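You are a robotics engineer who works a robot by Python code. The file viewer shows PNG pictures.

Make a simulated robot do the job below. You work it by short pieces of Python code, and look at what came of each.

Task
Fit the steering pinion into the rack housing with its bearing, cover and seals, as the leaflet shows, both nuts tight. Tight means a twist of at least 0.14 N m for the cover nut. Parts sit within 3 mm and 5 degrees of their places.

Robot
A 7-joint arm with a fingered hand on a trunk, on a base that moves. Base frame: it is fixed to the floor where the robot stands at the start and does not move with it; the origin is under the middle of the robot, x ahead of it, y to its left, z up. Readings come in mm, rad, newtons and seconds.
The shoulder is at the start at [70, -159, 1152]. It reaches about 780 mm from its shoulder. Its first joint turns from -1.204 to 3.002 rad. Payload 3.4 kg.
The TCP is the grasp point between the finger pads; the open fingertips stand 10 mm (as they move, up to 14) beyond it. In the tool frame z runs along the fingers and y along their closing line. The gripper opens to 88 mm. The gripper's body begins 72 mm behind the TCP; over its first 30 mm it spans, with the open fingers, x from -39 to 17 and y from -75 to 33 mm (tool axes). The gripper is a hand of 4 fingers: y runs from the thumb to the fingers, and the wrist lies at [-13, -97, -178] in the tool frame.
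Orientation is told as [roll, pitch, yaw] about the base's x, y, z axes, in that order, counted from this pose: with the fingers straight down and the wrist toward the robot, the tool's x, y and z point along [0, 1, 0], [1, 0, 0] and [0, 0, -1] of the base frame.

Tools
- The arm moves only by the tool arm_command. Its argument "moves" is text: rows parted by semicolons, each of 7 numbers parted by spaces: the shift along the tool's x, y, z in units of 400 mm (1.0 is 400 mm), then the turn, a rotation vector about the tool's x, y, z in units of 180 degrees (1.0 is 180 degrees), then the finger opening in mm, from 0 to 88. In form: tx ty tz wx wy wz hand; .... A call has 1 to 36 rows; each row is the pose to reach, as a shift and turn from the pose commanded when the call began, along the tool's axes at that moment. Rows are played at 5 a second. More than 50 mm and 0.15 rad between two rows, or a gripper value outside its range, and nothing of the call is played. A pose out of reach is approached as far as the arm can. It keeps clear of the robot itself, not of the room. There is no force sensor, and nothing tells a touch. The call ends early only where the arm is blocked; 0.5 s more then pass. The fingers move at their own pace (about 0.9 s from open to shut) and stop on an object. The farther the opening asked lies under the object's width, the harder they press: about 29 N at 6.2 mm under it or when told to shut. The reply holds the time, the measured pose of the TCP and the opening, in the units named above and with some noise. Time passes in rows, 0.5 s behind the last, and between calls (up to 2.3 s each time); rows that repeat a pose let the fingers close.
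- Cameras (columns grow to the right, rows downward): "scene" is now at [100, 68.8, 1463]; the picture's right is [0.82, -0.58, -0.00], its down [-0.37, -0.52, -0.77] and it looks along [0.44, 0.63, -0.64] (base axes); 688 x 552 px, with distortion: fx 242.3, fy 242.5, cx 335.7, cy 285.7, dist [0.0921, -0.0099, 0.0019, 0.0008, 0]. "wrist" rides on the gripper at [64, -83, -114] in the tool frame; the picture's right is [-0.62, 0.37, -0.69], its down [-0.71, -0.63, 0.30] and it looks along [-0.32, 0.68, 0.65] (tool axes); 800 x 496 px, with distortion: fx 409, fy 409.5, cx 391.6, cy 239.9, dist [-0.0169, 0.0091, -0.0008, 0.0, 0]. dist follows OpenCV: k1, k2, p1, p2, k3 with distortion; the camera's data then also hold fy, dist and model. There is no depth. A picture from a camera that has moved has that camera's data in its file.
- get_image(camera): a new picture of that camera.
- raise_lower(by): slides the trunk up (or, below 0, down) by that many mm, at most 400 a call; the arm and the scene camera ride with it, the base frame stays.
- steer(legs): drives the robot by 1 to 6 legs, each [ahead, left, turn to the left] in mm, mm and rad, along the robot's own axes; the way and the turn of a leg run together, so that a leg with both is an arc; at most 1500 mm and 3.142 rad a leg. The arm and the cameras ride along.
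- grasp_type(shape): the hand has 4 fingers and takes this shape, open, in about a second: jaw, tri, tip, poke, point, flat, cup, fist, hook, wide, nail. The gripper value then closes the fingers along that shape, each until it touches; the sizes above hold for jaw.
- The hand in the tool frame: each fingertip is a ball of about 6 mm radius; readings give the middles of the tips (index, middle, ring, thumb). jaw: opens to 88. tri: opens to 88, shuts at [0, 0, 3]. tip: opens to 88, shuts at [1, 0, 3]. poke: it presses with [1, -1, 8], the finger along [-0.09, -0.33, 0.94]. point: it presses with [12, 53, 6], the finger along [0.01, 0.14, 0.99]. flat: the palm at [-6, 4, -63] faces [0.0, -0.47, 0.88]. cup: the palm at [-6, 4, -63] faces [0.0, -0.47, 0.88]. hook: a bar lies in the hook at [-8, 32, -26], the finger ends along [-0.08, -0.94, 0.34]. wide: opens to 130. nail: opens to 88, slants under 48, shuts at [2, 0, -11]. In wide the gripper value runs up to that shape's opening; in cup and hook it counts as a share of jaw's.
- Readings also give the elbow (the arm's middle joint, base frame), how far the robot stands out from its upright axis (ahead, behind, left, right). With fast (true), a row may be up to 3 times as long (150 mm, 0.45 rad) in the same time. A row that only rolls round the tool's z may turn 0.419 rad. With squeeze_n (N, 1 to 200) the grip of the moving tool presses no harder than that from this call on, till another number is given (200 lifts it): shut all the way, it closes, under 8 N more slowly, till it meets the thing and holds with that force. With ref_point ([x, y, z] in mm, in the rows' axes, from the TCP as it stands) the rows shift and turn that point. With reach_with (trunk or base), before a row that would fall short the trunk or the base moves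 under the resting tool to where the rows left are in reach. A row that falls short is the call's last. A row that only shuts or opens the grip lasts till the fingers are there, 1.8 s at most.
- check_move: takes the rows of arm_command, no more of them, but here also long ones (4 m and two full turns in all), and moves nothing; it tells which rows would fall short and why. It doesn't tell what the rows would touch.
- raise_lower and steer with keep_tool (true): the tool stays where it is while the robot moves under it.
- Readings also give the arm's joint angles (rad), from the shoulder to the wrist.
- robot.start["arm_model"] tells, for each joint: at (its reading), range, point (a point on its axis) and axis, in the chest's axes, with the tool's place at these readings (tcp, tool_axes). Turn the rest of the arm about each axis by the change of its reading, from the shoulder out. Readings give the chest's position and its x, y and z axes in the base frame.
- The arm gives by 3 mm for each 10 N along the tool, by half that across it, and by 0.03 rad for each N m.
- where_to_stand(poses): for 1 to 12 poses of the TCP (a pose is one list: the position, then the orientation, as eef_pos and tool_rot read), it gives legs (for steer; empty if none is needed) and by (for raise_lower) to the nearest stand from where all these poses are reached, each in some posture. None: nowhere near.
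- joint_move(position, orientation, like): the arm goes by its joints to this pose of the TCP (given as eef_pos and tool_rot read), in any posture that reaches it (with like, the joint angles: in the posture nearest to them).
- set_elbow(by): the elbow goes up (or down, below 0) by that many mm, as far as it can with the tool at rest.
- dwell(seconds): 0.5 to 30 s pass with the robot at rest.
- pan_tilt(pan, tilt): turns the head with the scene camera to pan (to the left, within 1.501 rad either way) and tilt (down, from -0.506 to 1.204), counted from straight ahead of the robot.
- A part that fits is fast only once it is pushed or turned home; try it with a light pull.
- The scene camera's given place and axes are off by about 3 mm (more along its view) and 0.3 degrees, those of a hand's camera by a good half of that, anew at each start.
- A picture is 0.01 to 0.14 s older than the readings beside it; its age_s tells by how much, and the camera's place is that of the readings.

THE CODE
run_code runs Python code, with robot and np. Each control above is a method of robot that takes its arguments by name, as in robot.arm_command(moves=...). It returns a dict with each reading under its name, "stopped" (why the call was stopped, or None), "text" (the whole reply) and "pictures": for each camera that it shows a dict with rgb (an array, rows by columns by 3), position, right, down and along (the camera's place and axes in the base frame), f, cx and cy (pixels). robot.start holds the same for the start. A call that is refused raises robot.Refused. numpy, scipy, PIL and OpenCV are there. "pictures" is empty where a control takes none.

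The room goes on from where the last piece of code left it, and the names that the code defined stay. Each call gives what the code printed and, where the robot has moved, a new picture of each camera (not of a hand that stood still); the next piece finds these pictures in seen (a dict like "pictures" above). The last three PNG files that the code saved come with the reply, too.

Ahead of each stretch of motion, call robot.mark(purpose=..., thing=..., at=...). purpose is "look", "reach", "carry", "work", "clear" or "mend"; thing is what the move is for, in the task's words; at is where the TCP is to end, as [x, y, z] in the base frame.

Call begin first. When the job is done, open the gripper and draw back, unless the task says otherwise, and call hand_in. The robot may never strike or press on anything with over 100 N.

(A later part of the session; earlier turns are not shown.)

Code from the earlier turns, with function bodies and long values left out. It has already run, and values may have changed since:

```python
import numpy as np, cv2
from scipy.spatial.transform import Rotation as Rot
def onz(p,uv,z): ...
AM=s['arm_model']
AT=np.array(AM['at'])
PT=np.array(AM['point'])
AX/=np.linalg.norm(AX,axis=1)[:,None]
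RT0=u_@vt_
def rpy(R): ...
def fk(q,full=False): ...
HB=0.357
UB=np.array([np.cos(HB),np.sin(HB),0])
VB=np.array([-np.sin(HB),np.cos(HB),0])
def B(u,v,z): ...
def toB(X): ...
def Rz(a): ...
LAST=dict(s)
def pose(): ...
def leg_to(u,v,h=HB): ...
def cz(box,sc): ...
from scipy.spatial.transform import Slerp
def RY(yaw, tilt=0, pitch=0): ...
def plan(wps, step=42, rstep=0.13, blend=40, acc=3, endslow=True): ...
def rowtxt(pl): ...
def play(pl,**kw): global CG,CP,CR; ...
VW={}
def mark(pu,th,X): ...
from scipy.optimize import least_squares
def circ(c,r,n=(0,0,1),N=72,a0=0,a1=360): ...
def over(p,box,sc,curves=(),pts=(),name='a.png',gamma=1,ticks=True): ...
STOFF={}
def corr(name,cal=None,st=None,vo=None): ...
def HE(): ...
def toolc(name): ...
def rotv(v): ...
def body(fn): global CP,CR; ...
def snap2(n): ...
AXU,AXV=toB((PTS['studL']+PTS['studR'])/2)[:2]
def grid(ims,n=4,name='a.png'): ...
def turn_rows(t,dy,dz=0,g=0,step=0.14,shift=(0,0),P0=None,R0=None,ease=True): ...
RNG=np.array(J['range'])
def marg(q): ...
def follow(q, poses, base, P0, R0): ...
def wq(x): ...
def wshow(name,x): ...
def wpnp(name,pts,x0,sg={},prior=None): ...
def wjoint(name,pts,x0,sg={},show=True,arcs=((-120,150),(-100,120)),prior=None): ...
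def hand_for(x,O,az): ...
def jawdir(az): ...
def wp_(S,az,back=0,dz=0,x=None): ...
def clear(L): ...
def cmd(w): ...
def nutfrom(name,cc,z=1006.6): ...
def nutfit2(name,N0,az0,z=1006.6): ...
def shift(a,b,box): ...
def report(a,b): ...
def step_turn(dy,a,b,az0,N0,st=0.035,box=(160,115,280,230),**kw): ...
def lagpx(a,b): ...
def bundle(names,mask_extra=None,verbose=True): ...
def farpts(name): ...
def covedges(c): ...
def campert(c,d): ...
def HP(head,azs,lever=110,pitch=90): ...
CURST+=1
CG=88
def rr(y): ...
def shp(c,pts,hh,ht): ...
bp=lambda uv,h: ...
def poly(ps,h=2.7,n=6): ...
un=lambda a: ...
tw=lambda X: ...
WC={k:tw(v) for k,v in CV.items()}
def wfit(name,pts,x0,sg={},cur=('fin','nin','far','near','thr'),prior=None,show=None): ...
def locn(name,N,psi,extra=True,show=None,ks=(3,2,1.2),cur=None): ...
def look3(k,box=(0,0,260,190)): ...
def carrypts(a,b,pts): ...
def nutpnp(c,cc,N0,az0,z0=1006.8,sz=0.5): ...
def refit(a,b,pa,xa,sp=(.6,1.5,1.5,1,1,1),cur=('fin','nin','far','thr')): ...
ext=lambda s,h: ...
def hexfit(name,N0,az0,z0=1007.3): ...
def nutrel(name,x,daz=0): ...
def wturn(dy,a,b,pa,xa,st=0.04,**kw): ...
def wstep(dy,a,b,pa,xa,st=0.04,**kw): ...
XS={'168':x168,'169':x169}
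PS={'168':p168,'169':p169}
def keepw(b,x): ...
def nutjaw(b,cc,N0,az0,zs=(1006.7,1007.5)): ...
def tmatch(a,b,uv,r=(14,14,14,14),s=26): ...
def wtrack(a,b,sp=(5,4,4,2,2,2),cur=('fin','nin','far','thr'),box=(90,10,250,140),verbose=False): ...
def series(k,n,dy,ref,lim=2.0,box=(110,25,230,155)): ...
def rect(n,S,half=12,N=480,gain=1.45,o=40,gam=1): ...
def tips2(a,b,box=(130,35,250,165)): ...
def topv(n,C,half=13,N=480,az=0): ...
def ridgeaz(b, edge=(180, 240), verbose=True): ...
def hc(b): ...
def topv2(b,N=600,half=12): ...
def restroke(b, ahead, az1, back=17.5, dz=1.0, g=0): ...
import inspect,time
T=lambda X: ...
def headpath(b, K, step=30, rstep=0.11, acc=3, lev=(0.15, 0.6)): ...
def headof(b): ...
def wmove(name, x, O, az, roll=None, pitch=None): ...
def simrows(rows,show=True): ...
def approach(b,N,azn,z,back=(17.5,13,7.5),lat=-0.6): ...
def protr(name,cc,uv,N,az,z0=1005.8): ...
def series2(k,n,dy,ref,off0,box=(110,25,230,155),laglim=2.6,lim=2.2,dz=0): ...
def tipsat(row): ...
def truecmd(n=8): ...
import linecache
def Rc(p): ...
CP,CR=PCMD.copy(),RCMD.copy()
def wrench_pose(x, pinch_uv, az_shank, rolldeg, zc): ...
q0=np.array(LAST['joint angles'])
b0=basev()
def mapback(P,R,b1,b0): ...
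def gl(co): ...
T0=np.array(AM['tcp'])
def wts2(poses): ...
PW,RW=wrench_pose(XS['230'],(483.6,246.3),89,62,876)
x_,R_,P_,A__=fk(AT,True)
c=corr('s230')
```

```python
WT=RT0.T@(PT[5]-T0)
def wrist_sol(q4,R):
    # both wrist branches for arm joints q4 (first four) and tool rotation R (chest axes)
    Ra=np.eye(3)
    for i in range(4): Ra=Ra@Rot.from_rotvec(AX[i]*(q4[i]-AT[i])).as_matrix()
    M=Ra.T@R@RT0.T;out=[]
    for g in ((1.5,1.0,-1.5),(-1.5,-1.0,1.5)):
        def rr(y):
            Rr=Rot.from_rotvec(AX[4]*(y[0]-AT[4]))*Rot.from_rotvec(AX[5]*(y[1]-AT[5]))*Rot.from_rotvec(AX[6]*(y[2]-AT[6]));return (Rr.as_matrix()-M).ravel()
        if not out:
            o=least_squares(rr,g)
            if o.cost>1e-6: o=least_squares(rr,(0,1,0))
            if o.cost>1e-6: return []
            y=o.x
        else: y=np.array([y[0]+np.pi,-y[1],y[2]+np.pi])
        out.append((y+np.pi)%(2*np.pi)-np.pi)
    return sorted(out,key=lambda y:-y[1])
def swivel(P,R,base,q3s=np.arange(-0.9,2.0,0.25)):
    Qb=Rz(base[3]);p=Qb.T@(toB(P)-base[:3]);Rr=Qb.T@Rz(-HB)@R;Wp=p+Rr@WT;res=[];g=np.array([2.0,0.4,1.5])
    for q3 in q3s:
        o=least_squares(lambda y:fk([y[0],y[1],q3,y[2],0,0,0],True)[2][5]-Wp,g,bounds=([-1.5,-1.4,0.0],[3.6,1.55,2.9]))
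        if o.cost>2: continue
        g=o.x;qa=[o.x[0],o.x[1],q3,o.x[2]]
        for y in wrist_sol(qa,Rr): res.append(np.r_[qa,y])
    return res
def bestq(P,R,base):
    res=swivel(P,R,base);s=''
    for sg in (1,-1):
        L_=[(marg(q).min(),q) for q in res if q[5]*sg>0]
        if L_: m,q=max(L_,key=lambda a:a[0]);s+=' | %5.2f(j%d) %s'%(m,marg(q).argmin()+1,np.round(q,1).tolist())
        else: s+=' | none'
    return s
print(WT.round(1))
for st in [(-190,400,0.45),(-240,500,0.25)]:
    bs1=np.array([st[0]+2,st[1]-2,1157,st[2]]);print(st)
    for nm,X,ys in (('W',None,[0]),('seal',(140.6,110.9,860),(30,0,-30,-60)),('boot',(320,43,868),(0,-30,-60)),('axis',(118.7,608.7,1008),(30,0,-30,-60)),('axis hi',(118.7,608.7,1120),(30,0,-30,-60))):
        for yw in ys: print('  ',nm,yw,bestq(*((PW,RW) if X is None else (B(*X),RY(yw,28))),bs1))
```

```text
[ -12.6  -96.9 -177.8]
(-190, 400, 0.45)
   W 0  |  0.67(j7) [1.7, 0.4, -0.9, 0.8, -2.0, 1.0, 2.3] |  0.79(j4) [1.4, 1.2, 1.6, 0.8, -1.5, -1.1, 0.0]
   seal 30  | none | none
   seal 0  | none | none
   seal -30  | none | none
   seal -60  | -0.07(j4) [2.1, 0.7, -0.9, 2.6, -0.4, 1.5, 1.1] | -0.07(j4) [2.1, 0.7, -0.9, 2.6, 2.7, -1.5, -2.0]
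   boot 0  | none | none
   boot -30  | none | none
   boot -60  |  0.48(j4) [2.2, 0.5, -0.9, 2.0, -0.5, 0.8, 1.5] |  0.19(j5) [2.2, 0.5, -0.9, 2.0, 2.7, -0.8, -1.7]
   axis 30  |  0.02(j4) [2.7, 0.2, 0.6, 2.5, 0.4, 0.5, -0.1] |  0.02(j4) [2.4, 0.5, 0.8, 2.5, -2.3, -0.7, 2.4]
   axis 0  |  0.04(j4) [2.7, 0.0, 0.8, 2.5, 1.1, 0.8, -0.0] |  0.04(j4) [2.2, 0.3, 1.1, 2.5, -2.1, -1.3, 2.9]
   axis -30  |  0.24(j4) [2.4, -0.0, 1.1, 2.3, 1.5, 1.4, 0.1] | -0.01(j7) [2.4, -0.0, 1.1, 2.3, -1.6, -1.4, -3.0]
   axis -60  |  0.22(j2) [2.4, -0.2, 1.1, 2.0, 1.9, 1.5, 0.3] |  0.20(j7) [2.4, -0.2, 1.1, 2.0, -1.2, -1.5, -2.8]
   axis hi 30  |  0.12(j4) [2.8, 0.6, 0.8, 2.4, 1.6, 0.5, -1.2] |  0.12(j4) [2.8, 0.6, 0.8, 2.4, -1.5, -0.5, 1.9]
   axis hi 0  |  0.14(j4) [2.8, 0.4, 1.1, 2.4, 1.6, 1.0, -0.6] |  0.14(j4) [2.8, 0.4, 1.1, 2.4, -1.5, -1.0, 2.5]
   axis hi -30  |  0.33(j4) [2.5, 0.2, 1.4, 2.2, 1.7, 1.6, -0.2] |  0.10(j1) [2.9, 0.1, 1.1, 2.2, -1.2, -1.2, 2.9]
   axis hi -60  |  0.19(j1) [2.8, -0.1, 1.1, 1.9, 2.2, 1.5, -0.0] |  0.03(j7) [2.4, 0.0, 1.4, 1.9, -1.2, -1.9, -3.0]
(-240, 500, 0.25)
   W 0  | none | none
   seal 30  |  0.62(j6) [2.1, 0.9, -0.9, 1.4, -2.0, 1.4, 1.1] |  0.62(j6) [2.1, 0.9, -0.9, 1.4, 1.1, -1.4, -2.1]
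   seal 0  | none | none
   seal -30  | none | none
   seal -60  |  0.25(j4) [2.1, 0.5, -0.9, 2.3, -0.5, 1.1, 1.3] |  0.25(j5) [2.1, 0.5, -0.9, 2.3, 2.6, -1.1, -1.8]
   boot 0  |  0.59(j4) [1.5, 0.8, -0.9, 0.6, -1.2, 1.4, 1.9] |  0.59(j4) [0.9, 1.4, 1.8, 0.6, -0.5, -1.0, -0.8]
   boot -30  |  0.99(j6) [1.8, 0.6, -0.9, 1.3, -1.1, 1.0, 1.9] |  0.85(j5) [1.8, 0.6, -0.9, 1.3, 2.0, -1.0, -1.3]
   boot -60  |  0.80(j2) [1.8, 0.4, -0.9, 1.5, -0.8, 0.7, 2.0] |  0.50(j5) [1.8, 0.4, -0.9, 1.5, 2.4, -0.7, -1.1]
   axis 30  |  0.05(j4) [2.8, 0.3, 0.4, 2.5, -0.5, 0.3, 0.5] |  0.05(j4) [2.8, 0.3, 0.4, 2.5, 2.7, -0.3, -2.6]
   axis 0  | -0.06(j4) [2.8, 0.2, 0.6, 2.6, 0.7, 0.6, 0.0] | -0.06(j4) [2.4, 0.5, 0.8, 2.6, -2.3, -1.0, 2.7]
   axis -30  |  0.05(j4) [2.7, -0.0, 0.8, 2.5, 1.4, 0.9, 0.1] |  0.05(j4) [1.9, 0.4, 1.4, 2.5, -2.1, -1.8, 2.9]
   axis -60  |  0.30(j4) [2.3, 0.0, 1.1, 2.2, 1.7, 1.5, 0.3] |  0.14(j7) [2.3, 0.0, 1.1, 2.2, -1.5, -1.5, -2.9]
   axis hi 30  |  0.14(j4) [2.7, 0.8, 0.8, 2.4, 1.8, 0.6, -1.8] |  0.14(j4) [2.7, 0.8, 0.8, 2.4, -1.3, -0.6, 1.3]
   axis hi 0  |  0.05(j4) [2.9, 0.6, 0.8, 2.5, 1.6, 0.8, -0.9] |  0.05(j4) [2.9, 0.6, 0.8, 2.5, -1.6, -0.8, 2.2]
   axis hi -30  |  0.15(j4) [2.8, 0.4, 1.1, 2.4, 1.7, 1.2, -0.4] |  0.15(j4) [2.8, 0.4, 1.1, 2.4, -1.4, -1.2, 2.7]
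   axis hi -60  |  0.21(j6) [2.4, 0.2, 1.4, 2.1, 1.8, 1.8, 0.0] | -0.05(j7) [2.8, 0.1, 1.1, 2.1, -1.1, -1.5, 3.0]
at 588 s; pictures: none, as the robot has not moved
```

```python
def arm_sol(Wp,psis=np.radians(np.arange(-30,151,15))):
    # psi: elbow swivel, 0 = straight above the shoulder-wrist line, + = outward (right)
    S=fk(AT,True)[2][1];L1,L2=281.15,293.7;dv=Wp-S;D=np.linalg.norm(dv)
    if D>L1+L2-2: return []
    n=dv/D;a=(L1**2-L2**2+D*D)/(2*D);hh=np.sqrt(max(L1**2-a*a,0));up=np.array([0,0,1.])-n*n[2];up/=np.linalg.norm(up);rt=np.cross(n,up);out=[];g=None
    for ps in psis:
        E=S+a*n+hh*(np.cos(ps)*up+np.sin(ps)*rt);best=None
        for g0 in ([g] if g is not None else [])+[(2.3,0.4,0.5,1.8),(2.0,1.3,0,1.8),(1.2,1.0,1.5,1.5),(2.5,1.9,-1,1.8)]:
            def rr(y): Pp=fk([*y,0,0,0],True)[2];return np.r_[Pp[5]-Wp,0.1*(Pp[3]-E)]
            o=least_squares(rr,np.clip(g0,RNG[:4,0]-0.29,RNG[:4,1]+0.29),bounds=(RNG[:4,0]-0.3,RNG[:4,1]+0.3))
            if np.abs(o.fun[:3]).max()<1.5 and np.abs(o.fun[3:]).max()<3: best=o.x;break
        if best is not None: g=best;out.append((np.degrees(ps),best))
    return out
def bestq(P,R,base,full=False):
    Qb=Rz(base[3]);p=Qb.T@(toB(P)-base[:3]);Rr=Qb.T@Rz(-HB)@R;res=[(ps,np.r_[qa,y]) for ps,qa in arm_sol(p+Rr@WT) for y in wrist_sol(qa,Rr)];s=''
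    for sg in (1,-1):
        L_=[(marg(q).min(),ps,q) for ps,q in res if q[5]*sg>0];ok=[round(a[1]) for a in L_ if a[0]>0.05]
        if L_: m,ps,q=max(L_,key=lambda a:a[0]);s+=' | %5.2f(j%d) psi %s %s'%(m,marg(q).argmin()+1,(min(ok),max(ok)) if ok else '-',np.round(q,1).tolist())
        else: s+=' | none'
    return s
t_=time.time()
for st in [(-190,400,0.45),(-264,540,0.0),(-250,500,0.2)]:
    bs1=np.array([st[0]+2,st[1]-2,1157,st[2]]);print(st)
    for nm,X,ys in (('W',None,[0]),('seal',(140.6,110.9,860),(30,0,-30,-60)),('boot',(320,43,868),(0,-30,-60)),('axis',(118.7,608.7,1008),(30,0,-30,-60)),('axis hi',(118.7,608.7,1120),(30,0,-30,-60))):
        for yw in ys: print('  ',nm,yw,bestq(*((PW,RW) if X is None else (B(*X),RY(yw,28))),bs1))
print(time.time()-t_)
```

```text
(-190, 400, 0.45)
   W 0  |  0.56(j5) psi (-30, 30) [1.8, 0.5, -0.7, 0.8, -2.3, 0.9, 2.4] |  0.79(j4) psi (-30, 105) [1.5, 1.1, 1.3, 0.8, -1.3, -1.1, 0.0]
   seal 30  |  0.59(j4) psi (-30, 75) [2.4, 0.9, -1.2, 1.9, -1.9, 1.3, 0.7] |  0.59(j7) psi (-30, 75) [2.4, 0.9, -1.2, 1.9, 1.2, -1.3, -2.4]
   seal 0  |  0.36(j4) psi (-30, 150) [2.5, 0.9, -1.3, 2.1, -1.5, 1.2, 0.7] |  0.36(j4) psi (-30, 150) [2.5, 0.9, -1.3, 2.1, 1.6, -1.2, -2.4]
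   seal -30  |  0.12(j4) psi (-30, 120) [2.5, 0.9, -1.3, 2.4, -1.1, 1.3, 0.8] |  0.12(j4) psi (-30, 150) [2.5, 0.9, -1.3, 2.4, 2.1, -1.3, -2.4]
   seal -60  | -0.07(j4) psi - [2.7, 0.9, -1.3, 2.6, -0.5, 1.3, 0.7] | -0.07(j4) psi - [2.7, 0.9, -1.3, 2.6, 2.7, -1.3, -2.5]
   boot 0  |  0.81(j6) psi (-30, 135) [2.1, 0.9, -1.0, 1.5, -1.5, 1.2, 1.4] |  0.81(j6) psi (-30, 135) [2.1, 0.9, -1.0, 1.5, 1.6, -1.2, -1.7]
   boot -30  |  0.69(j4) psi (-30, 120) [2.2, 0.7, -1.0, 1.8, -1.0, 1.0, 1.4] |  0.69(j4) psi (-30, 120) [2.2, 0.7, -1.0, 1.8, 2.1, -1.0, -1.7]
   boot -60  |  0.48(j4) psi (-30, 105) [2.4, 0.7, -0.9, 2.0, -0.4, 0.7, 1.1] |  0.22(j5) psi (-30, 105) [1.9, 2.3, 1.0, 2.0, -2.6, -0.9, 1.9]
   axis 30  |  0.02(j4) psi - [2.9, -0.1, 0.5, 2.5, -0.2, 0.4, 0.8] |  0.02(j4) psi - [2.6, 0.3, 0.7, 2.5, -2.5, -0.5, 2.9]
   axis 0  |  0.04(j4) psi - [2.8, -0.0, 0.8, 2.5, 1.1, 0.8, 0.0] |  0.04(j4) psi - [2.4, 0.3, 1.0, 2.5, -2.1, -1.2, 2.9]
   axis -30  |  0.24(j4) psi (0, 60) [2.5, -0.1, 1.1, 2.3, 1.6, 1.3, 0.1] | -0.01(j7) psi - [2.5, -0.1, 1.1, 2.3, -1.6, -1.3, -3.0]
   axis -60  |  0.29(j2) psi (15, 60) [2.2, -0.1, 1.2, 2.0, 1.8, 1.7, 0.4] |  0.24(j7) psi (15, 60) [2.2, -0.1, 1.2, 2.0, -1.3, -1.7, -2.8]
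   axis hi 30  |  0.12(j4) psi (45, 120) [2.7, 0.6, 0.9, 2.4, 1.6, 0.6, -1.2] |  0.12(j4) psi (45, 120) [2.7, 0.6, 0.9, 2.4, -1.6, -0.6, 1.9]
   axis hi 0  |  0.14(j4) psi (30, 90) [2.8, 0.4, 1.1, 2.4, 1.6, 1.0, -0.6] |  0.14(j4) psi (30, 90) [2.8, 0.4, 1.1, 2.4, -1.5, -1.0, 2.5]
   axis hi -30  |  0.33(j4) psi (15, 60) [2.4, 0.2, 1.4, 2.2, 1.7, 1.6, -0.2] |  0.08(j7) psi (15, 30) [2.7, 0.2, 1.2, 2.2, -1.3, -1.4, 2.9]
   axis hi -60  |  0.31(j6) psi (15, 45) [2.6, -0.0, 1.2, 1.9, 2.1, 1.7, 0.1] |  0.04(j7) psi - [2.4, 0.0, 1.4, 1.9, -1.2, -1.9, -3.0]
(-264, 540, 0.0)
   W 0  | none | none
   seal 30  |  0.65(j6) psi (-30, 75) [1.9, 0.8, -0.5, 1.1, -2.2, 1.4, 1.3] |  0.88(j6) psi (-30, 75) [2.0, 1.3, 0.3, 1.1, -0.1, -1.1, -1.3]
   seal 0  |  0.83(j1) psi (-30, 120) [2.1, 0.7, -0.7, 1.5, -1.8, 1.1, 1.3] |  0.83(j1) psi (-30, 120) [2.1, 0.7, -0.7, 1.5, 1.4, -1.1, -1.8]
   seal -30  |  0.67(j4) psi (-30, 135) [2.2, 0.6, -0.7, 1.8, -1.2, 0.9, 1.2] |  0.67(j4) psi (-30, 135) [2.2, 0.6, -0.7, 1.8, 1.9, -0.9, -1.9]
   seal -60  |  0.44(j4) psi (-30, 120) [2.4, 0.7, -0.6, 2.1, -0.4, 0.7, 0.8] |  0.26(j5) psi (-30, 120) [2.4, 2.2, 0.6, 2.1, -2.6, -0.9, 1.5]
   boot 0  | none | none
   boot -30  |  0.76(j4) psi (-30, 60) [1.8, 0.8, -0.1, 0.8, -2.1, 0.6, 2.2] |  0.76(j4) psi (-30, 105) [1.2, 1.1, 1.5, 0.8, -0.9, -0.6, -0.1]
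   boot -60  |  1.16(j4) psi (-30, 90) [1.7, 1.2, 0.9, 1.2, 1.1, 0.4, -1.4] |  0.87(j5) psi (-30, 90) [1.9, 0.5, -0.4, 1.2, 2.0, -0.3, -1.2]
   axis 30  |  0.24(j4) psi (0, 135) [2.7, 0.1, 0.4, 2.3, -1.2, 0.3, 1.2] |  0.24(j4) psi (0, 135) [2.7, 0.1, 0.4, 2.3, 1.9, -0.3, -1.9]
   axis 0  |  0.08(j4) psi (0, 150) [2.9, -0.2, 0.5, 2.4, 0.0, 0.4, 0.7] |  0.08(j4) psi (30, 150) [2.6, 0.2, 0.7, 2.4, -2.4, -0.6, 2.8]
   axis -30  |  0.13(j4) psi (0, 90) [2.7, -0.1, 0.9, 2.4, 1.3, 0.8, 0.0] |  0.13(j4) psi (45, 90) [2.1, 0.3, 1.2, 2.4, -2.1, -1.4, 2.8]
   axis -60  |  0.36(j4) psi (15, 60) [2.3, -0.0, 1.2, 2.2, 1.5, 1.5, 0.1] | -0.02(j7) psi - [2.3, -0.0, 1.2, 2.2, -1.6, -1.5, -3.0]
   axis hi 30  |  0.32(j4) psi (45, 120) [2.4, 0.7, 1.1, 2.2, 2.0, 0.6, -2.1] |  0.32(j4) psi (30, 120) [2.4, 0.7, 1.1, 2.2, -1.2, -0.6, 1.0]
   axis hi 0  |  0.18(j4) psi (30, 120) [2.7, 0.6, 1.0, 2.3, 1.5, 0.7, -1.1] |  0.18(j4) psi (30, 120) [2.7, 0.6, 1.0, 2.3, -1.6, -0.7, 2.0]
   axis hi -30  |  0.23(j4) psi (30, 90) [2.5, 0.4, 1.3, 2.3, 1.5, 1.3, -0.6] |  0.23(j4) psi (30, 90) [2.5, 0.4, 1.3, 2.3, -1.6, -1.3, 2.6]
   axis hi -60  |  0.34(j6) psi (15, 60) [2.4, 0.1, 1.4, 2.1, 1.7, 1.7, -0.2] |  0.11(j1) psi (15, 30) [2.9, -0.0, 1.1, 2.1, -1.1, -1.2, 2.9]
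(-250, 500, 0.2)
   W 0  | none | none
   seal 30  |  0.72(j5) psi (-30, 135) [2.2, 0.9, -0.8, 1.4, -2.1, 1.3, 1.2] |  0.77(j2) psi (-30, 135) [1.2, 1.8, 1.3, 1.4, -0.4, -1.0, -1.1]
   seal 0  |  0.76(j6) psi (-30, 120) [2.1, 0.7, -0.9, 1.7, -1.6, 1.3, 1.1] |  0.76(j6) psi (-30, 120) [2.1, 0.7, -0.9, 1.7, 1.6, -1.3, -2.0]
   seal -30  |  0.49(j4) psi (-30, 105) [2.4, 0.8, -1.0, 2.0, -1.2, 0.9, 1.0] |  0.49(j4) psi (-30, 105) [2.4, 0.8, -1.0, 2.0, 2.0, -0.9, -2.1]
   seal -60  |  0.27(j4) psi (-30, 105) [2.6, 0.8, -0.9, 2.2, -0.4, 0.8, 0.7] |  0.22(j5) psi (-30, 105) [2.2, 0.5, -0.8, 2.2, 2.6, -1.0, -1.9]
   boot 0  |  0.45(j4) psi (-30, 90) [1.6, 1.0, 0.0, 0.5, -2.3, 1.1, 2.1] |  0.45(j4) psi (-30, 90) [1.0, 1.2, 1.8, 0.5, -0.5, -1.1, -0.8]
   boot -30  |  1.06(j1) psi (-30, 90) [1.9, 0.7, -0.7, 1.2, -1.3, 0.9, 1.9] |  1.04(j5) psi (-30, 90) [1.9, 0.7, -0.7, 1.2, 1.8, -0.9, -1.3]
   boot -60  |  0.87(j2) psi (-30, 105) [2.0, 0.5, -0.7, 1.5, -0.8, 0.5, 1.8] |  0.53(j5) psi (-30, 105) [2.0, 0.5, -0.7, 1.5, 2.3, -0.5, -1.3]
   axis 30  |  0.11(j4) psi (-15, 120) [2.8, -0.1, 0.3, 2.4, -1.0, 0.5, 1.2] |  0.11(j4) psi (-15, 120) [2.8, -0.1, 0.3, 2.4, 2.1, -0.5, -1.9]
   axis 0  |  0.00(j4) psi - [2.9, -0.1, 0.5, 2.5, 0.3, 0.4, 0.6] |  0.00(j4) psi - [2.9, -0.1, 0.5, 2.5, -2.8, -0.4, -2.6]
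   axis -30  |  0.10(j4) psi (15, 75) [2.7, -0.1, 0.8, 2.4, 1.4, 0.9, 0.1] |  0.10(j4) psi (75, 75) [1.8, 0.4, 1.4, 2.4, -2.1, -1.8, 2.9]
   axis -60  |  0.35(j4) psi (15, 60) [2.3, 0.0, 1.1, 2.2, 1.6, 1.6, 0.2] |  0.09(j7) psi (30, 60) [2.3, 0.0, 1.1, 2.2, -1.5, -1.6, -2.9]
   axis hi 30  |  0.21(j4) psi (45, 120) [2.6, 0.8, 1.0, 2.3, 1.8, 0.6, -1.8] |  0.21(j4) psi (45, 120) [2.6, 0.8, 1.0, 2.3, -1.4, -0.6, 1.3]
   axis hi 0  |  0.10(j4) psi (45, 105) [2.7, 0.6, 1.0, 2.4, 1.5, 0.9, -0.9] |  0.10(j4) psi (45, 105) [2.7, 0.6, 1.0, 2.4, -1.7, -0.9, 2.2]
   axis hi -30  |  0.19(j4) psi (30, 75) [2.8, 0.3, 1.1, 2.3, 1.7, 1.2, -0.4] |  0.19(j4) psi (30, 75) [2.8, 0.3, 1.1, 2.3, -1.5, -1.2, 2.7]
   axis hi -60  |  0.32(j1) psi (15, 45) [2.6, 0.1, 1.2, 2.1, 1.9, 1.5, -0.1] |  0.04(j7) psi - [2.9, 0.0, 1.0, 2.1, -1.1, -1.3, 3.0]
5.9300525188446045
at 588 s; pictures: none, as the robot has not moved
```

```python
STA=(-190,400,0.45);bsA=np.array([STA[0]+2,STA[1]-2,1157,STA[2]])
PW,RW=wrench_pose(XS['230'],(483.6,246.3),89,60,876);Ph,Rh=mapback(PW+[0,0,75],RW,bsA,b0);print(toB(Ph))
def chain(rows,wps,**k):
    global CP,CR,CG
    sv=(CP,CR,CG);CP,CR,CG=rows[-1]
    try: more=plan(wps,**k)
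    finally: CP,CR,CG=sv
    return rows+more
t,Q=wq(XS['230']);P,R=toolc('w230');TN=CR.T@(P+R@(t+Q@np.array([2.8,0,0]))-CP)
r1=turn_rows(TN,4.6,step=0.06);Pu,Ru,_=r1[-1];d=jawdir(41)
r1+=[(Pu-4*d+[0,0,0.3],Ru,0),(Pu-11*d+[0,0,0.8],Ru,0),(Pu-21*d+[0,0,2.5],Ru,0)]
sl_=Slerp([0,1],Rot.from_matrix([Ru,Rh]))
rows=chain(r1,[(Pu-42*d+[0,0,14]-18*VB,sl_(0.04).as_matrix(),0),(B(35,300,1030),sl_(0.5).as_matrix(),0),(Ph,Rh,0)],blend=[25,120],step=42,rstep=0.12)
for r_ in rows: print(toB(r_[0]).round(0),toB(r_[0]+r_[1]@t).round(0))
print(len(rows),robot.check_move(moves=rowtxt(rows))['text'])
```

```text
[134.53  39.29 952.34]
[  34.  526. 1004.] [ 116.  561. 1003.]
[  36.  523. 1004.] [ 116.  560. 1003.]
[  37.  521. 1004.] [ 116.  560. 1003.]
[  34.  518. 1005.] [ 113.  558. 1003.]
[  28.  514. 1005.] [ 107.  553. 1004.]
[  21.  507. 1007.] [ 100.  547. 1005.]
[  15.  496. 1011.] [  94.  536. 1010.]
[   7.  471. 1018.] [  85.  514. 1018.]
[  11.  437. 1021.] [  86.  485. 1024.]
[  17.  403. 1023.] [  88.  456. 1029.]
[  23.  369. 1025.] [  90.  427. 1032.]
[  31.  335. 1025.] [  92.  398. 1033.]
[  39.  302. 1023.] [  95.  369. 1031.]
[  50.  263. 1017.] [ 103.  334. 1025.]
[  64.  225. 1008.] [ 111.  299. 1015.]
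[ 78. 188. 997.] [ 121.  265. 1003.]
[ 92. 151. 986.] [131. 230. 991.]
[106. 114. 974.] [140. 195. 978.]
[120.  76. 963.] [150. 160. 965.]
[130.  52. 956.] [156. 136. 956.]
[135.  39. 952.] [159. 124. 951.]
21 every row is in reach
fingertips at the last pose, as now bent (base frame): [[628.0, 154.0, 946.0], [630.0, 140.0, 948.0], [648.0, 125.0, 1003.0], [620.0, 144.0, 953.0]]
at 588 s; pictures: scene, wrist
```

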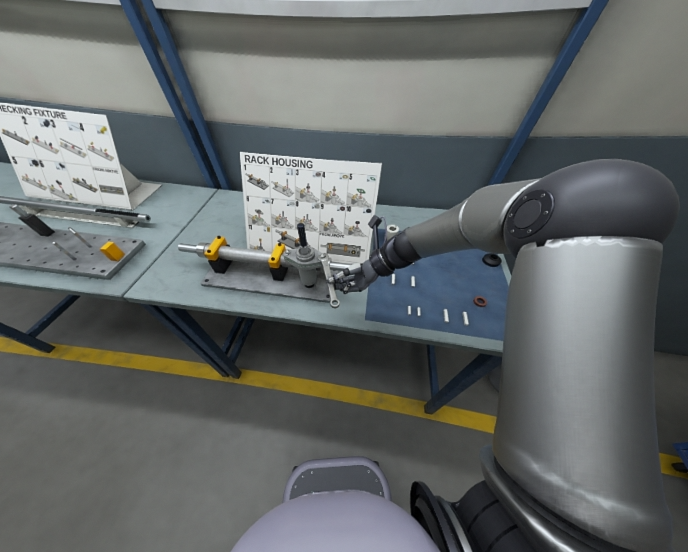

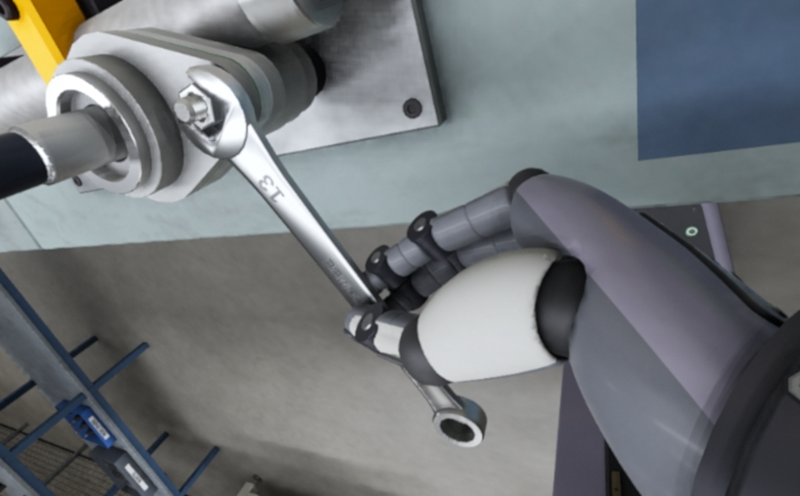

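```python
mark('carry','wrench',rows[-1][0]);r=play(rows);snap2('231');print(LAST['fingertips'],[l for l in r['text'].split('\n') if 'reach' in l])
wtrack('229','231',sp=(3,4,6,3,4,3),box=(90,20,500,480),verbose=True)
over(corr('w231'),(100,20,520,480),2.6)
```

```text
t 593.0 tcp [134.76  39.39 952.6 ] meas-cmd [0.23 0.1  0.26] rot [-0.0004, 0.001, -0.0004] w 0.3 q [2.138, 0.719, -0.248, 0.829, 0.014, -0.99, -0.382] chest z 1156.3
[[7.5, 7.3, 3.2], [-7.5, 5.1, 2.9], [-21.4, -4.2, -54.6], [0.1, -4.2, 2.2]] []
three [-24.06   8.3    0.44] one [-6.72  5.17  0.53] hl [-8.54  3.63  0.81] E [-8.24  5.31  0.71] ring [ 4.52 -6.72  0.47] res [0.8, 0.0] edge med 0.11 sd [0.48 2.52 3.25 1.91 1.08 1.25]
w231 x [88.15, 15.88, 6.42, 5.9, 0.17, 6.49] | at pinch [2.4 6.1 6.2] lever 86.3 | head [159.21 124.07 946.4 ] jaw az 83.0 pitch 1.5 roll 59.0
at 593 s; pictures: scene, wrist, a.png
```

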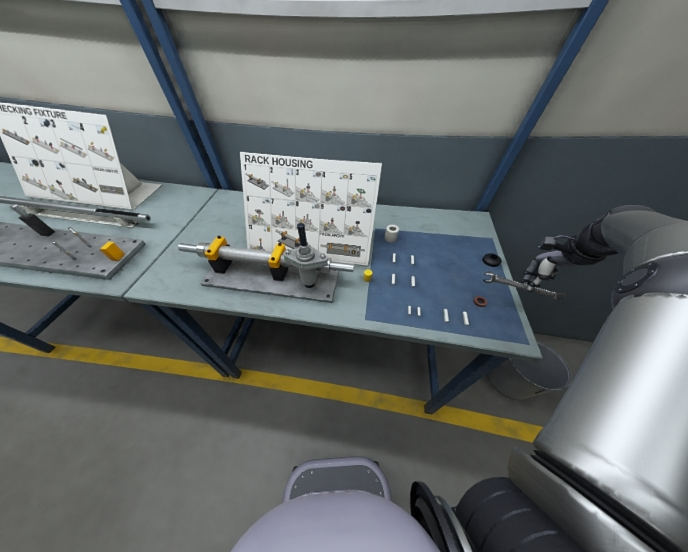

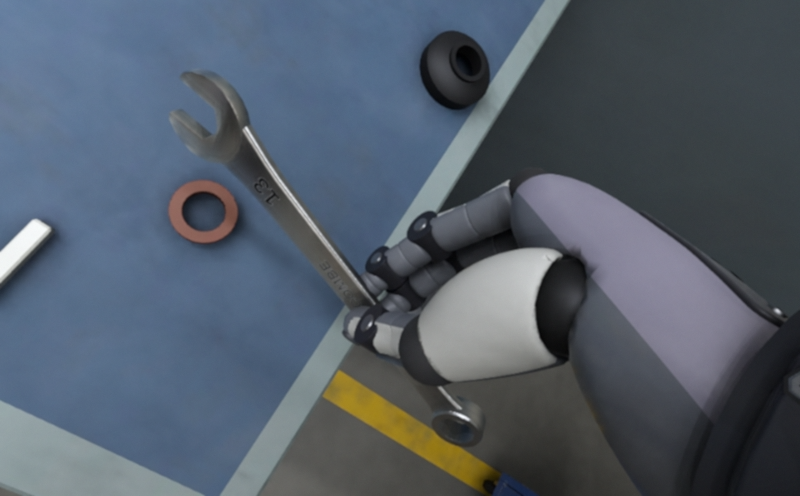

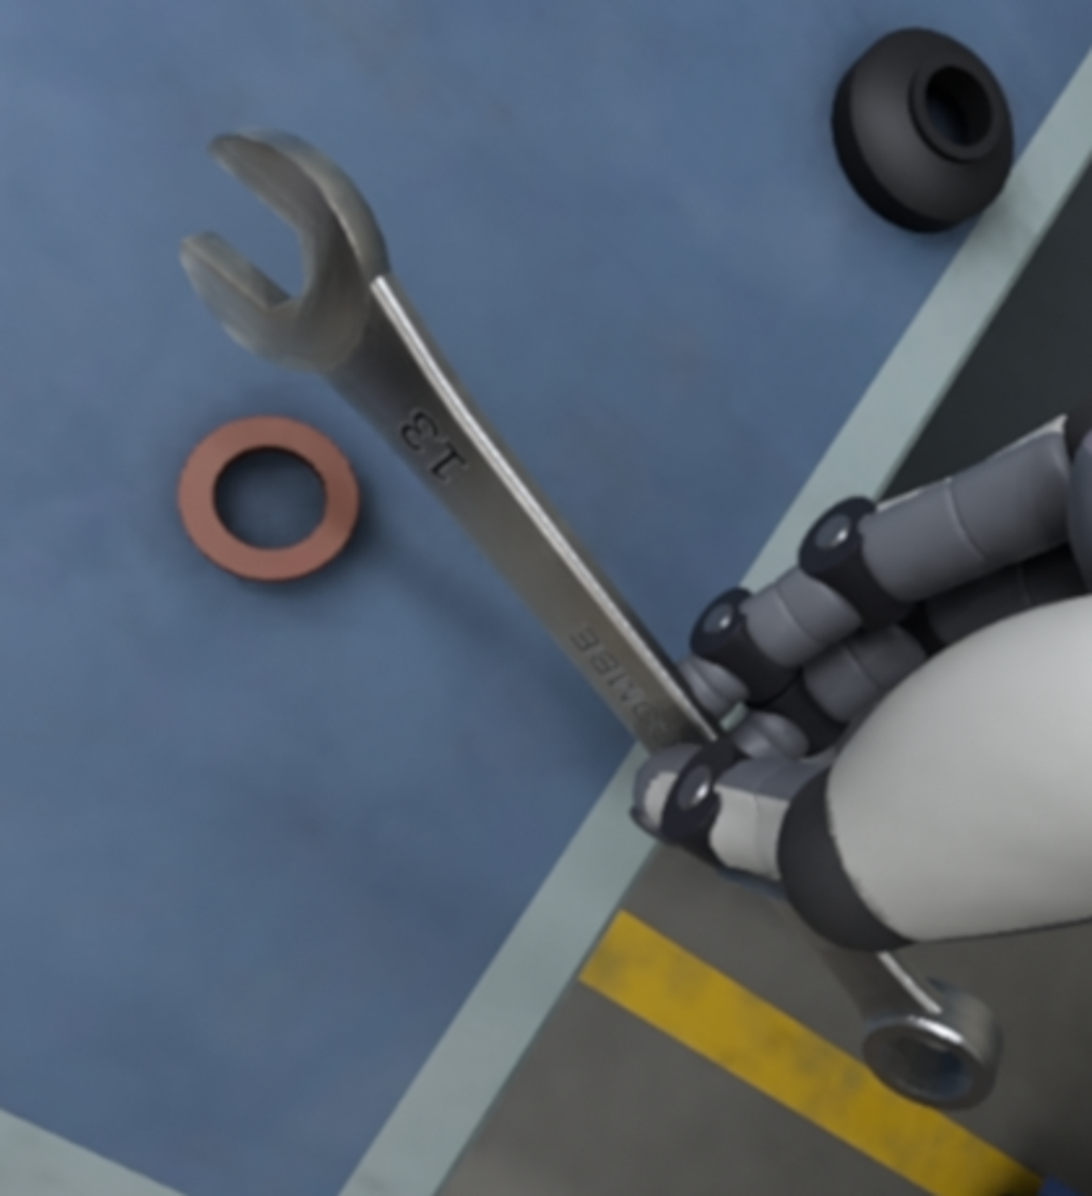

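```python
mark('carry','wrench',PW+[0,0,75])
r=body(lambda:robot.steer(legs=[leg_to(STA[0],STA[1],HB+STA[2])]));CURST+=1;STOFF[CURST]=np.zeros(3);snap2('232');print(r['stopped'],LAST['fingertips'])
PCMD,RCMD=truecmd();print(toB(PCMD),toB(CP),np.degrees(Rot.from_matrix(RCMD@CR.T).as_rotvec()).round(2));CP,CR=PCMD.copy(),RCMD.copy()
over(corr('w232'),(100,20,520,480),2.6)
```

```text
t 595.3 tcp [477.68 159.85 951.3 ] meas-cmd [ 4.61 -1.79 -1.04] rot [-0.0024, 0.0045, -0.0044] w 0.3 q [2.138, 0.717, -0.25, 0.831, 0.014, -0.99, -0.38] chest z 1155.9
base [-193.42  400.55    0.  ] 0.81
None [[7.5, 7.3, 3.2], [-7.5, 5.1, 2.9], [-21.4, -4.2, -54.6], [0.1, -4.2, 2.2]]
fit rms 0.41
[477.09 159.96 952.93] [473.07 161.64 952.34] [-0.13 -0.   -0.28]
at 595 s; pictures: scene, wrist, a.png
```

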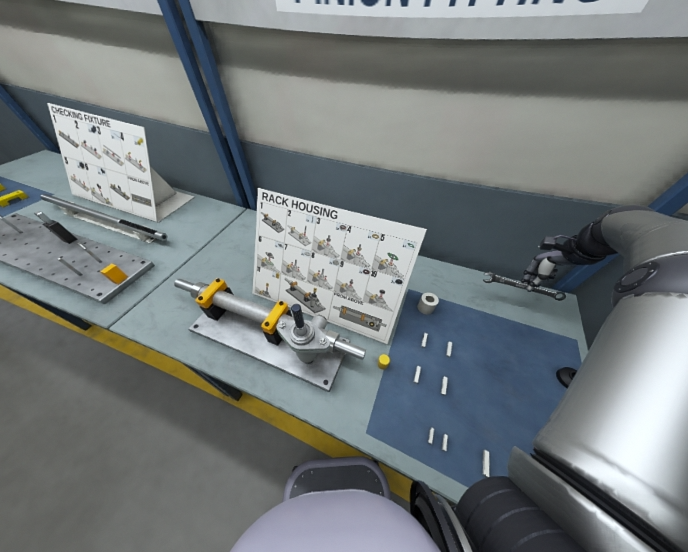

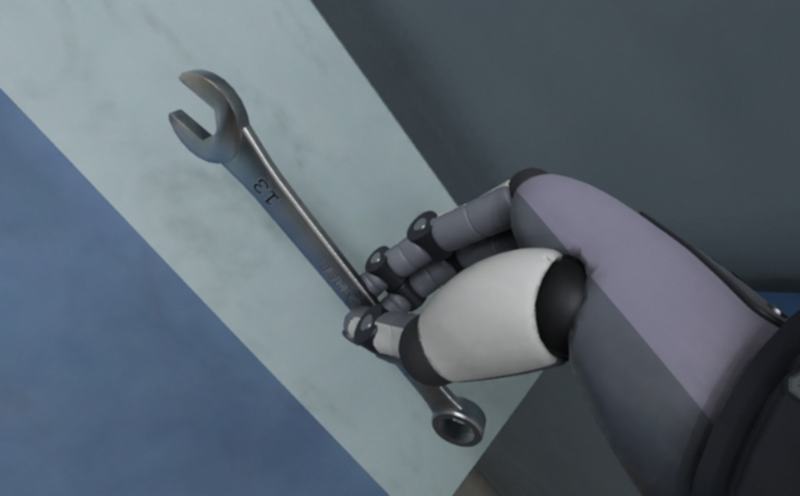

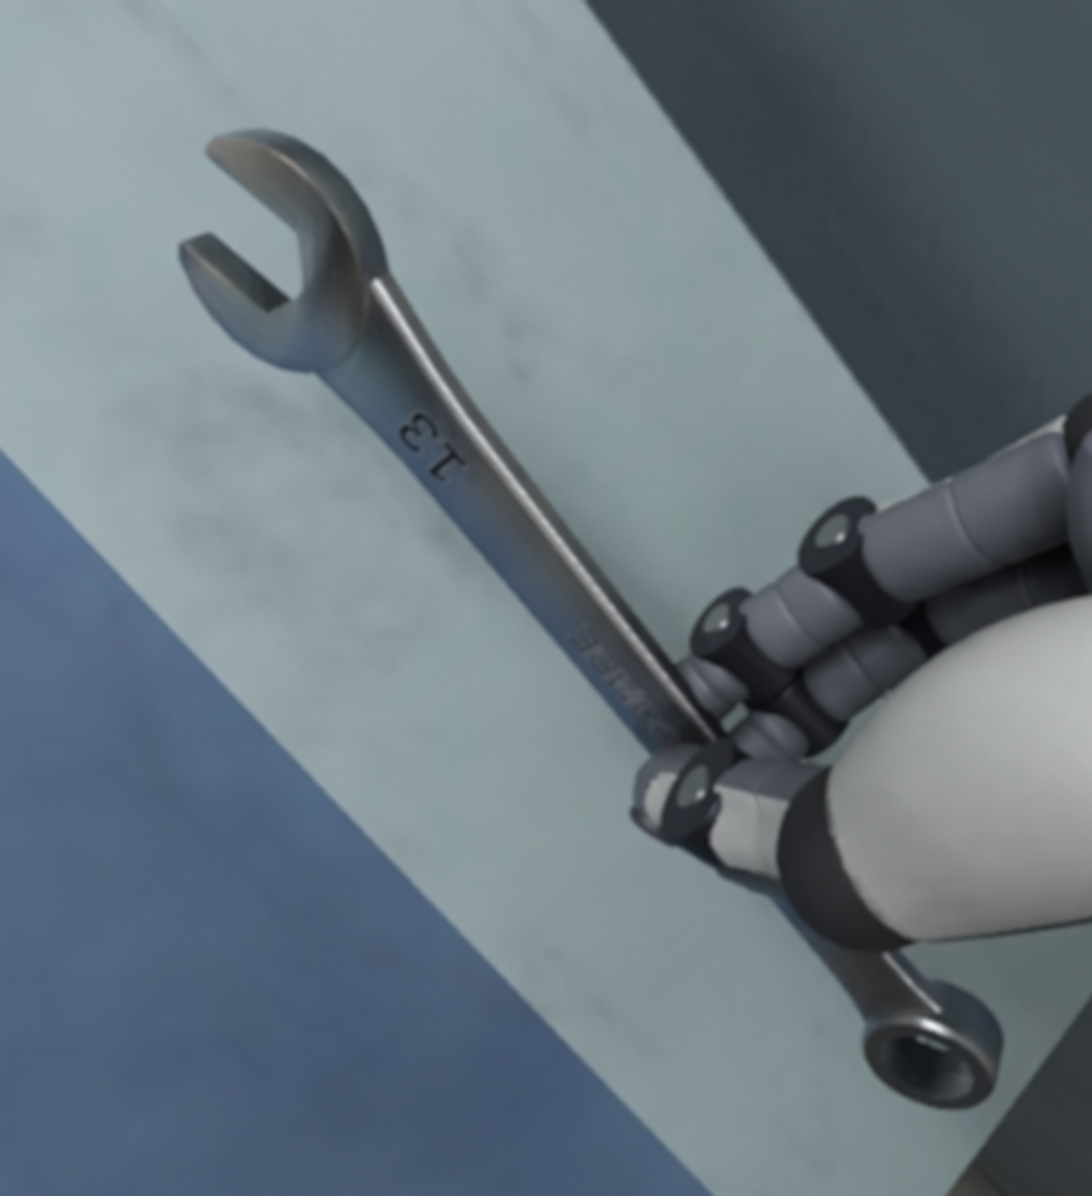

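```python
VW['w232']['CP'],VW['w232']['CR']=CP.copy(),CR.copy()
f=cz((100,20,520,480),2.6)
pb={'three':np.array(f(418,428)),'one':np.array(f(447,464)),'ring':np.array(f(925,1060)),'hl':PS['229']['hl']+np.array([-8.54,3.63])}
print({k_:PS['229'][k_].round(1) for k_ in pb},{k_:v_.round(1) for k_,v_ in pb.items()})
x=wfit('w232',pb,XS['230'],sg=dict(ring=1.5,hl=1,three=1,one=1),cur=('fin','nin','far','thr'),prior=lambda x:np.r_[(x-XS['230'])/np.array((3,1.5,4,2,4,1))]);keepw('232',x)
c=corr('s232')
over(c,(270,280,470,400),6.5,[circ(B(AXU,AXV,1098.4),8.75),circ(B(AXU,AXV,1014.5),22.2),circ(B(178.7,434.2,893.5),13),circ(B(388,367,895),23)],name='b.png')
```

```text
{'three': array([268.5, 180.4]), 'one': array([277.9, 192.8]), 'ring': array([449.3, 432.4]), 'hl': array([255.6, 122.7])} {'three': array([260.5, 184.3]), 'one': array([271.6, 198.2]), 'ring': array([455.5, 427.4]), 'hl': array([247.1, 126.4])}
res [0.1, 0.2, -0.5, -0.7, 0.1, 0.4, -1.1, 0.7] edge med 0.19 sd [0.16 0.7  0.9  0.59 0.43 0.41]
w232 x [87.95, 12.6, 5.33, 6.85, -1.8, 6.34] | at pinch [2.4 3.3 2.1] lever 86.1 | head [478.38 248.44 947.75] jaw az 97.8 pitch -0.3 roll 58.0
at 595 s; pictures: b.png
```

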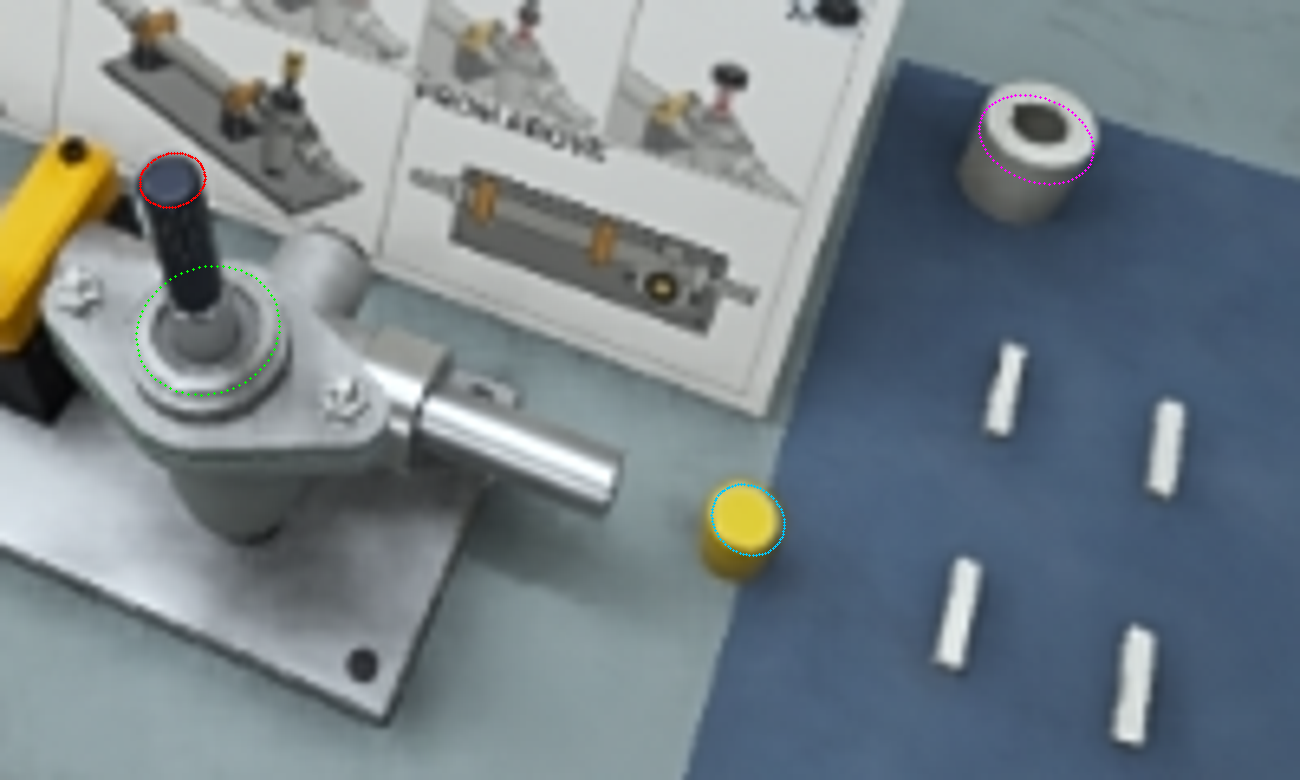

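```python
def wlow(x,P,R):
    t,Q=wq(x);T_=lambda X:P+(np.atleast_2d(X)@Q.T+t)@R.T
    hd=np.vstack([np.c_[WC[k_][:,:2],np.full(len(WC[k_]),s_*2.5)] for k_ in ('far','near') for s_ in (1,-1)])
    a=np.linspace(0,2*np.pi,40);rg=np.vstack([np.c_[-146.15+10*np.cos(a),40.75+10*np.sin(a),np.full(40,s_*4.)] for s_ in (1,-1)])
    ft=P+np.array(LAST['fingertips'])@R.T
    return T_(hd)[:,2].min(),T_(rg)[:,2].min(),(ft[:,2]-6).round(1)
x=XS['232'];PW,RW=wrench_pose(x,(477.5,246.3),89,58,876);print(wlow(x,PW,RW))
zh_,zr_,_=wlow(x,PW,RW);t,Q=wq(x);dQ=rotv(UB*(-(zh_-zr_)/150));Hh=PW+RW@t;RW=dQ@RW;PW=Hh-RW@t
zh_,zr_,_=wlow(x,PW,RW);PW=PW+[0,0,862.0-min(zh_,zr_)];print(wlow(x,PW,RW),toB(PW),Rot.from_matrix(RY(0,0,0).T@RW).as_euler('XYZ',degrees=True).round(1))
rows=plan([(PW+[0,0,12],RW,0),(PW,RW,0)],step=[30,10],blend=5);print(robot.check_move(moves=rowtxt(rows))['text'])
mark('carry','wrench',PW);r=play(rows);snap2('233');print(LAST['fingertips'],wlow(x,*toolc('w233')))
grid([over(corr('w'+k_),(140,40,520,470),1.7,name=None) for k_ in ('232','233')],2)
```

```text
(np.float64(862.3803499557777), np.float64(863.7135946097302), array([867.7, 867.7, 922.4, 872.8]))
(np.float64(862.0), np.float64(862.0065222764417), array([866.6, 866.5, 921.1, 871.7])) [474.08 157.38 877.9 ] [25.2  3.1 -5.5]
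every row is in reach
fingertips at the last pose, as now bent (base frame): [[903.0, 383.0, 873.0], [907.0, 370.0, 872.0], [929.0, 359.0, 927.0], [897.0, 373.0, 878.0]]
t 596.9 tcp [475.24 157.02 876.6 ] meas-cmd [ 1.16 -0.36 -1.3 ] rot [0.0026, 0.0001, 0.0006] w 0.3 q [1.925, 0.766, -0.138, 0.775, 0.07, -0.888, -0.422] chest z 1155.9
[[7.5, 7.3, 3.2], [-7.5, 5.1, 2.9], [-21.4, -4.2, -54.6], [0.1, -4.2, 2.2]] (np.float64(861.0392208726735), np.float64(860.5680353508089), array([865.4, 865.2, 919.8, 870.4]))
at 597 s; pictures: scene, wrist, a.png
```

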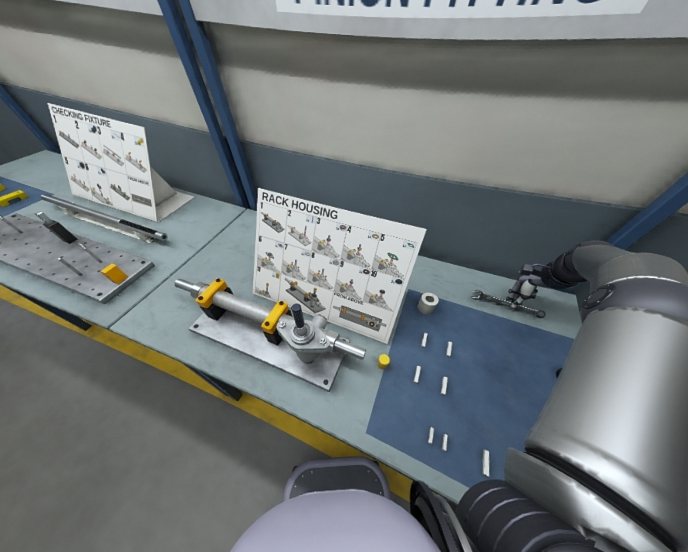

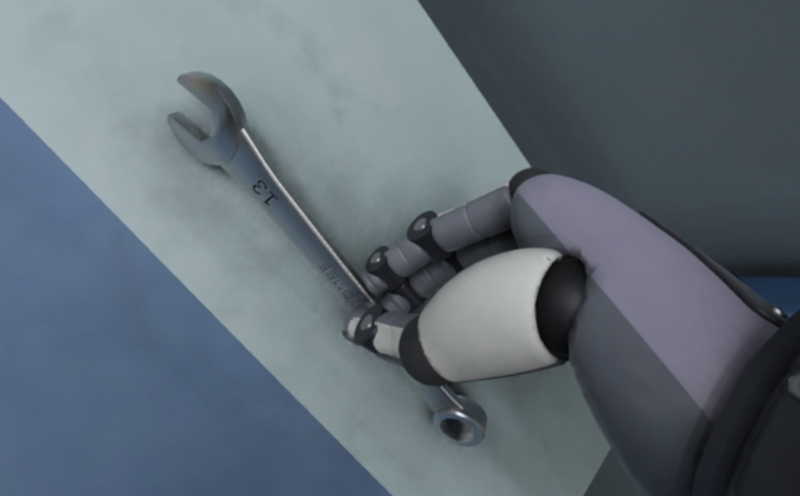

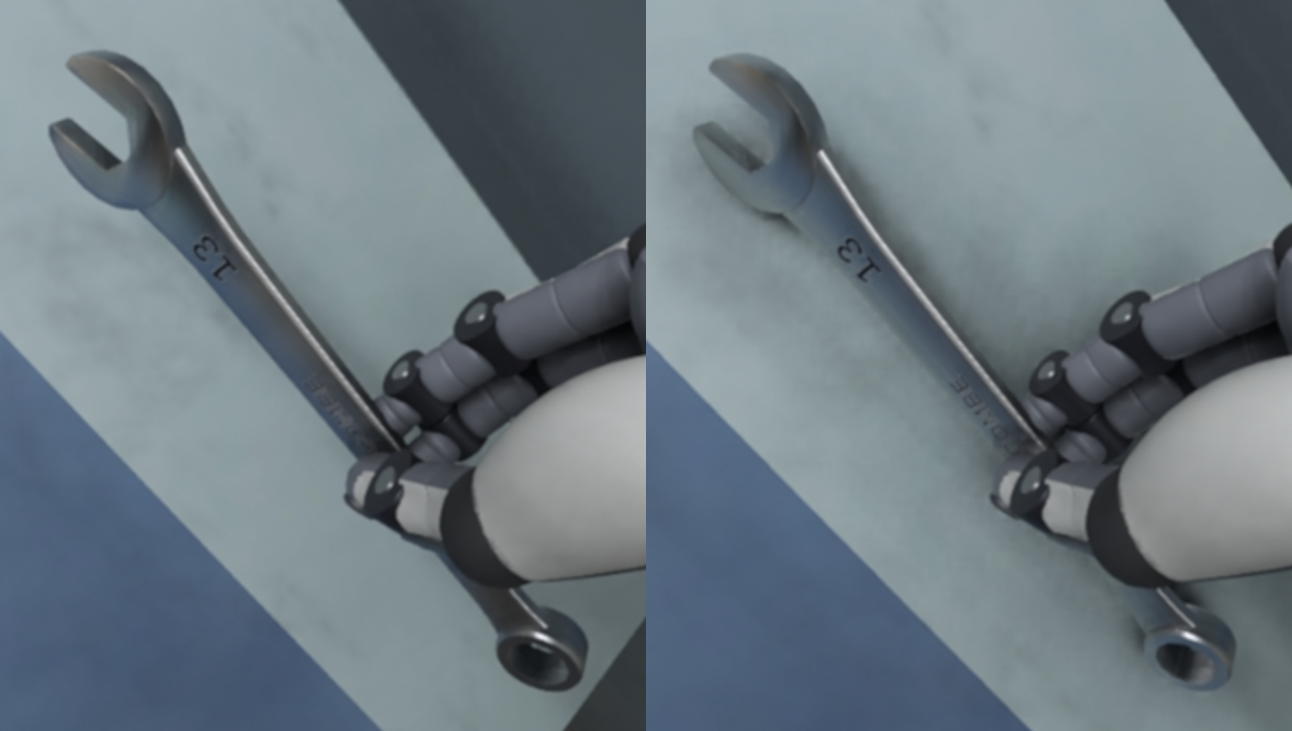

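```python
P0_=CP.copy()
rows=[(P0_,CR.copy(),8),(P0_+[0,0,2],CR.copy(),18),(P0_+[0,0,5]+1*UB,CR.copy(),30),(P0_+[0,0,9]+3*UB,CR.copy(),44),(P0_+[0,0,18]+5*UB,CR.copy(),52),(P0_+[0,0,34]+3*UB,CR.copy(),54)]
mark('clear','wrench',rows[-1][0]);r=play(rows);snap2('234');print(LAST['fingertips'])
```

```text
t 599.3 tcp [477.33 157.2  911.5 ] meas-cmd [ 0.25 -0.18 -0.4 ] rot [0.0042, 0.0009, -0.0003] w 54.4 q [2.018, 0.754, -0.183, 0.785, 0.045, -0.942, -0.4] chest z 1156.1
[[6.6, 33.3, 4.0], [-8.2, 32.3, 2.7], [-20.4, -6.4, -47.1], [-0.6, -33.8, 2.5]]
at 599 s; pictures: scene, wrist
```

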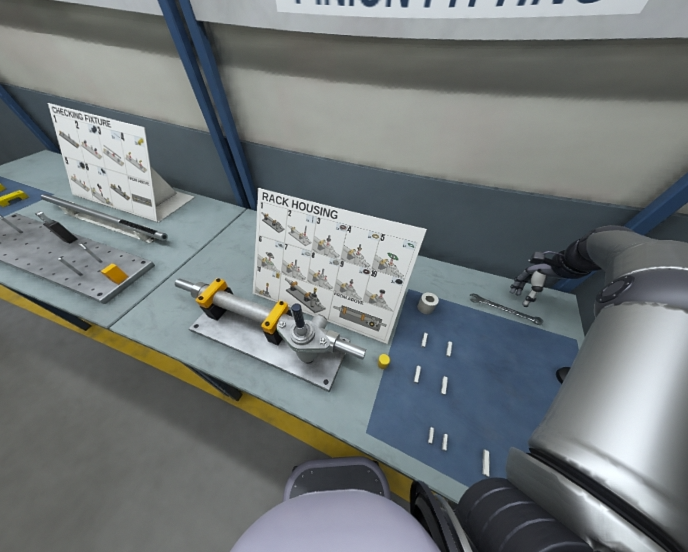

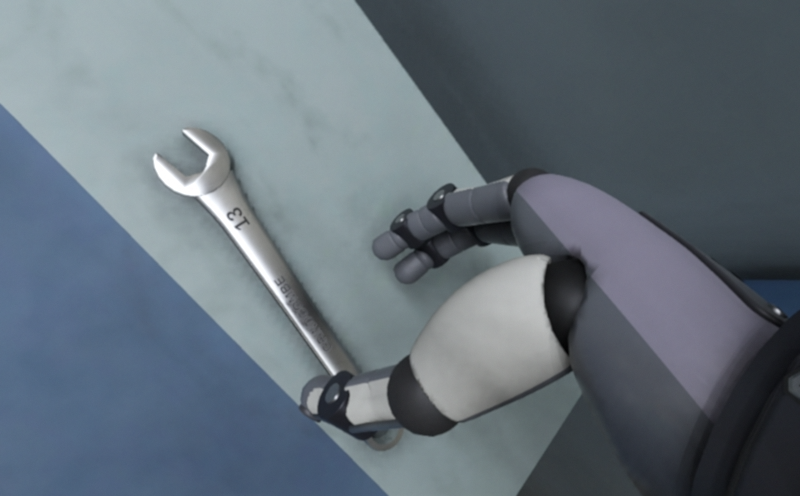

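```python
c=corr('w234');Hc=toB(onz(c,(190,160),866.5));Rg_=toB(onz(c,(384,432),869));print(Hc,Rg_,np.degrees(np.arctan2(*(Hc-Rg_)[[1,0]])))
c=corr('s234');print(toB(onz(c,(478,298),864)),toB(onz(c,(538,321),864)))
c=corr('w231')
over(c,(155,165,255,260),12,name='a.png',gamma=0.8)
over(c,(405,20,505,120),11,name='b.png',gamma=0.45)
```

```text
[472.81 246.44 866.5 ] [453.44  95.79 869.  ] 82.67268135109825
[477.58 236.58 864.  ] [456.87  94.67 864.  ]
at 599 s; pictures: a.png, b.png
```

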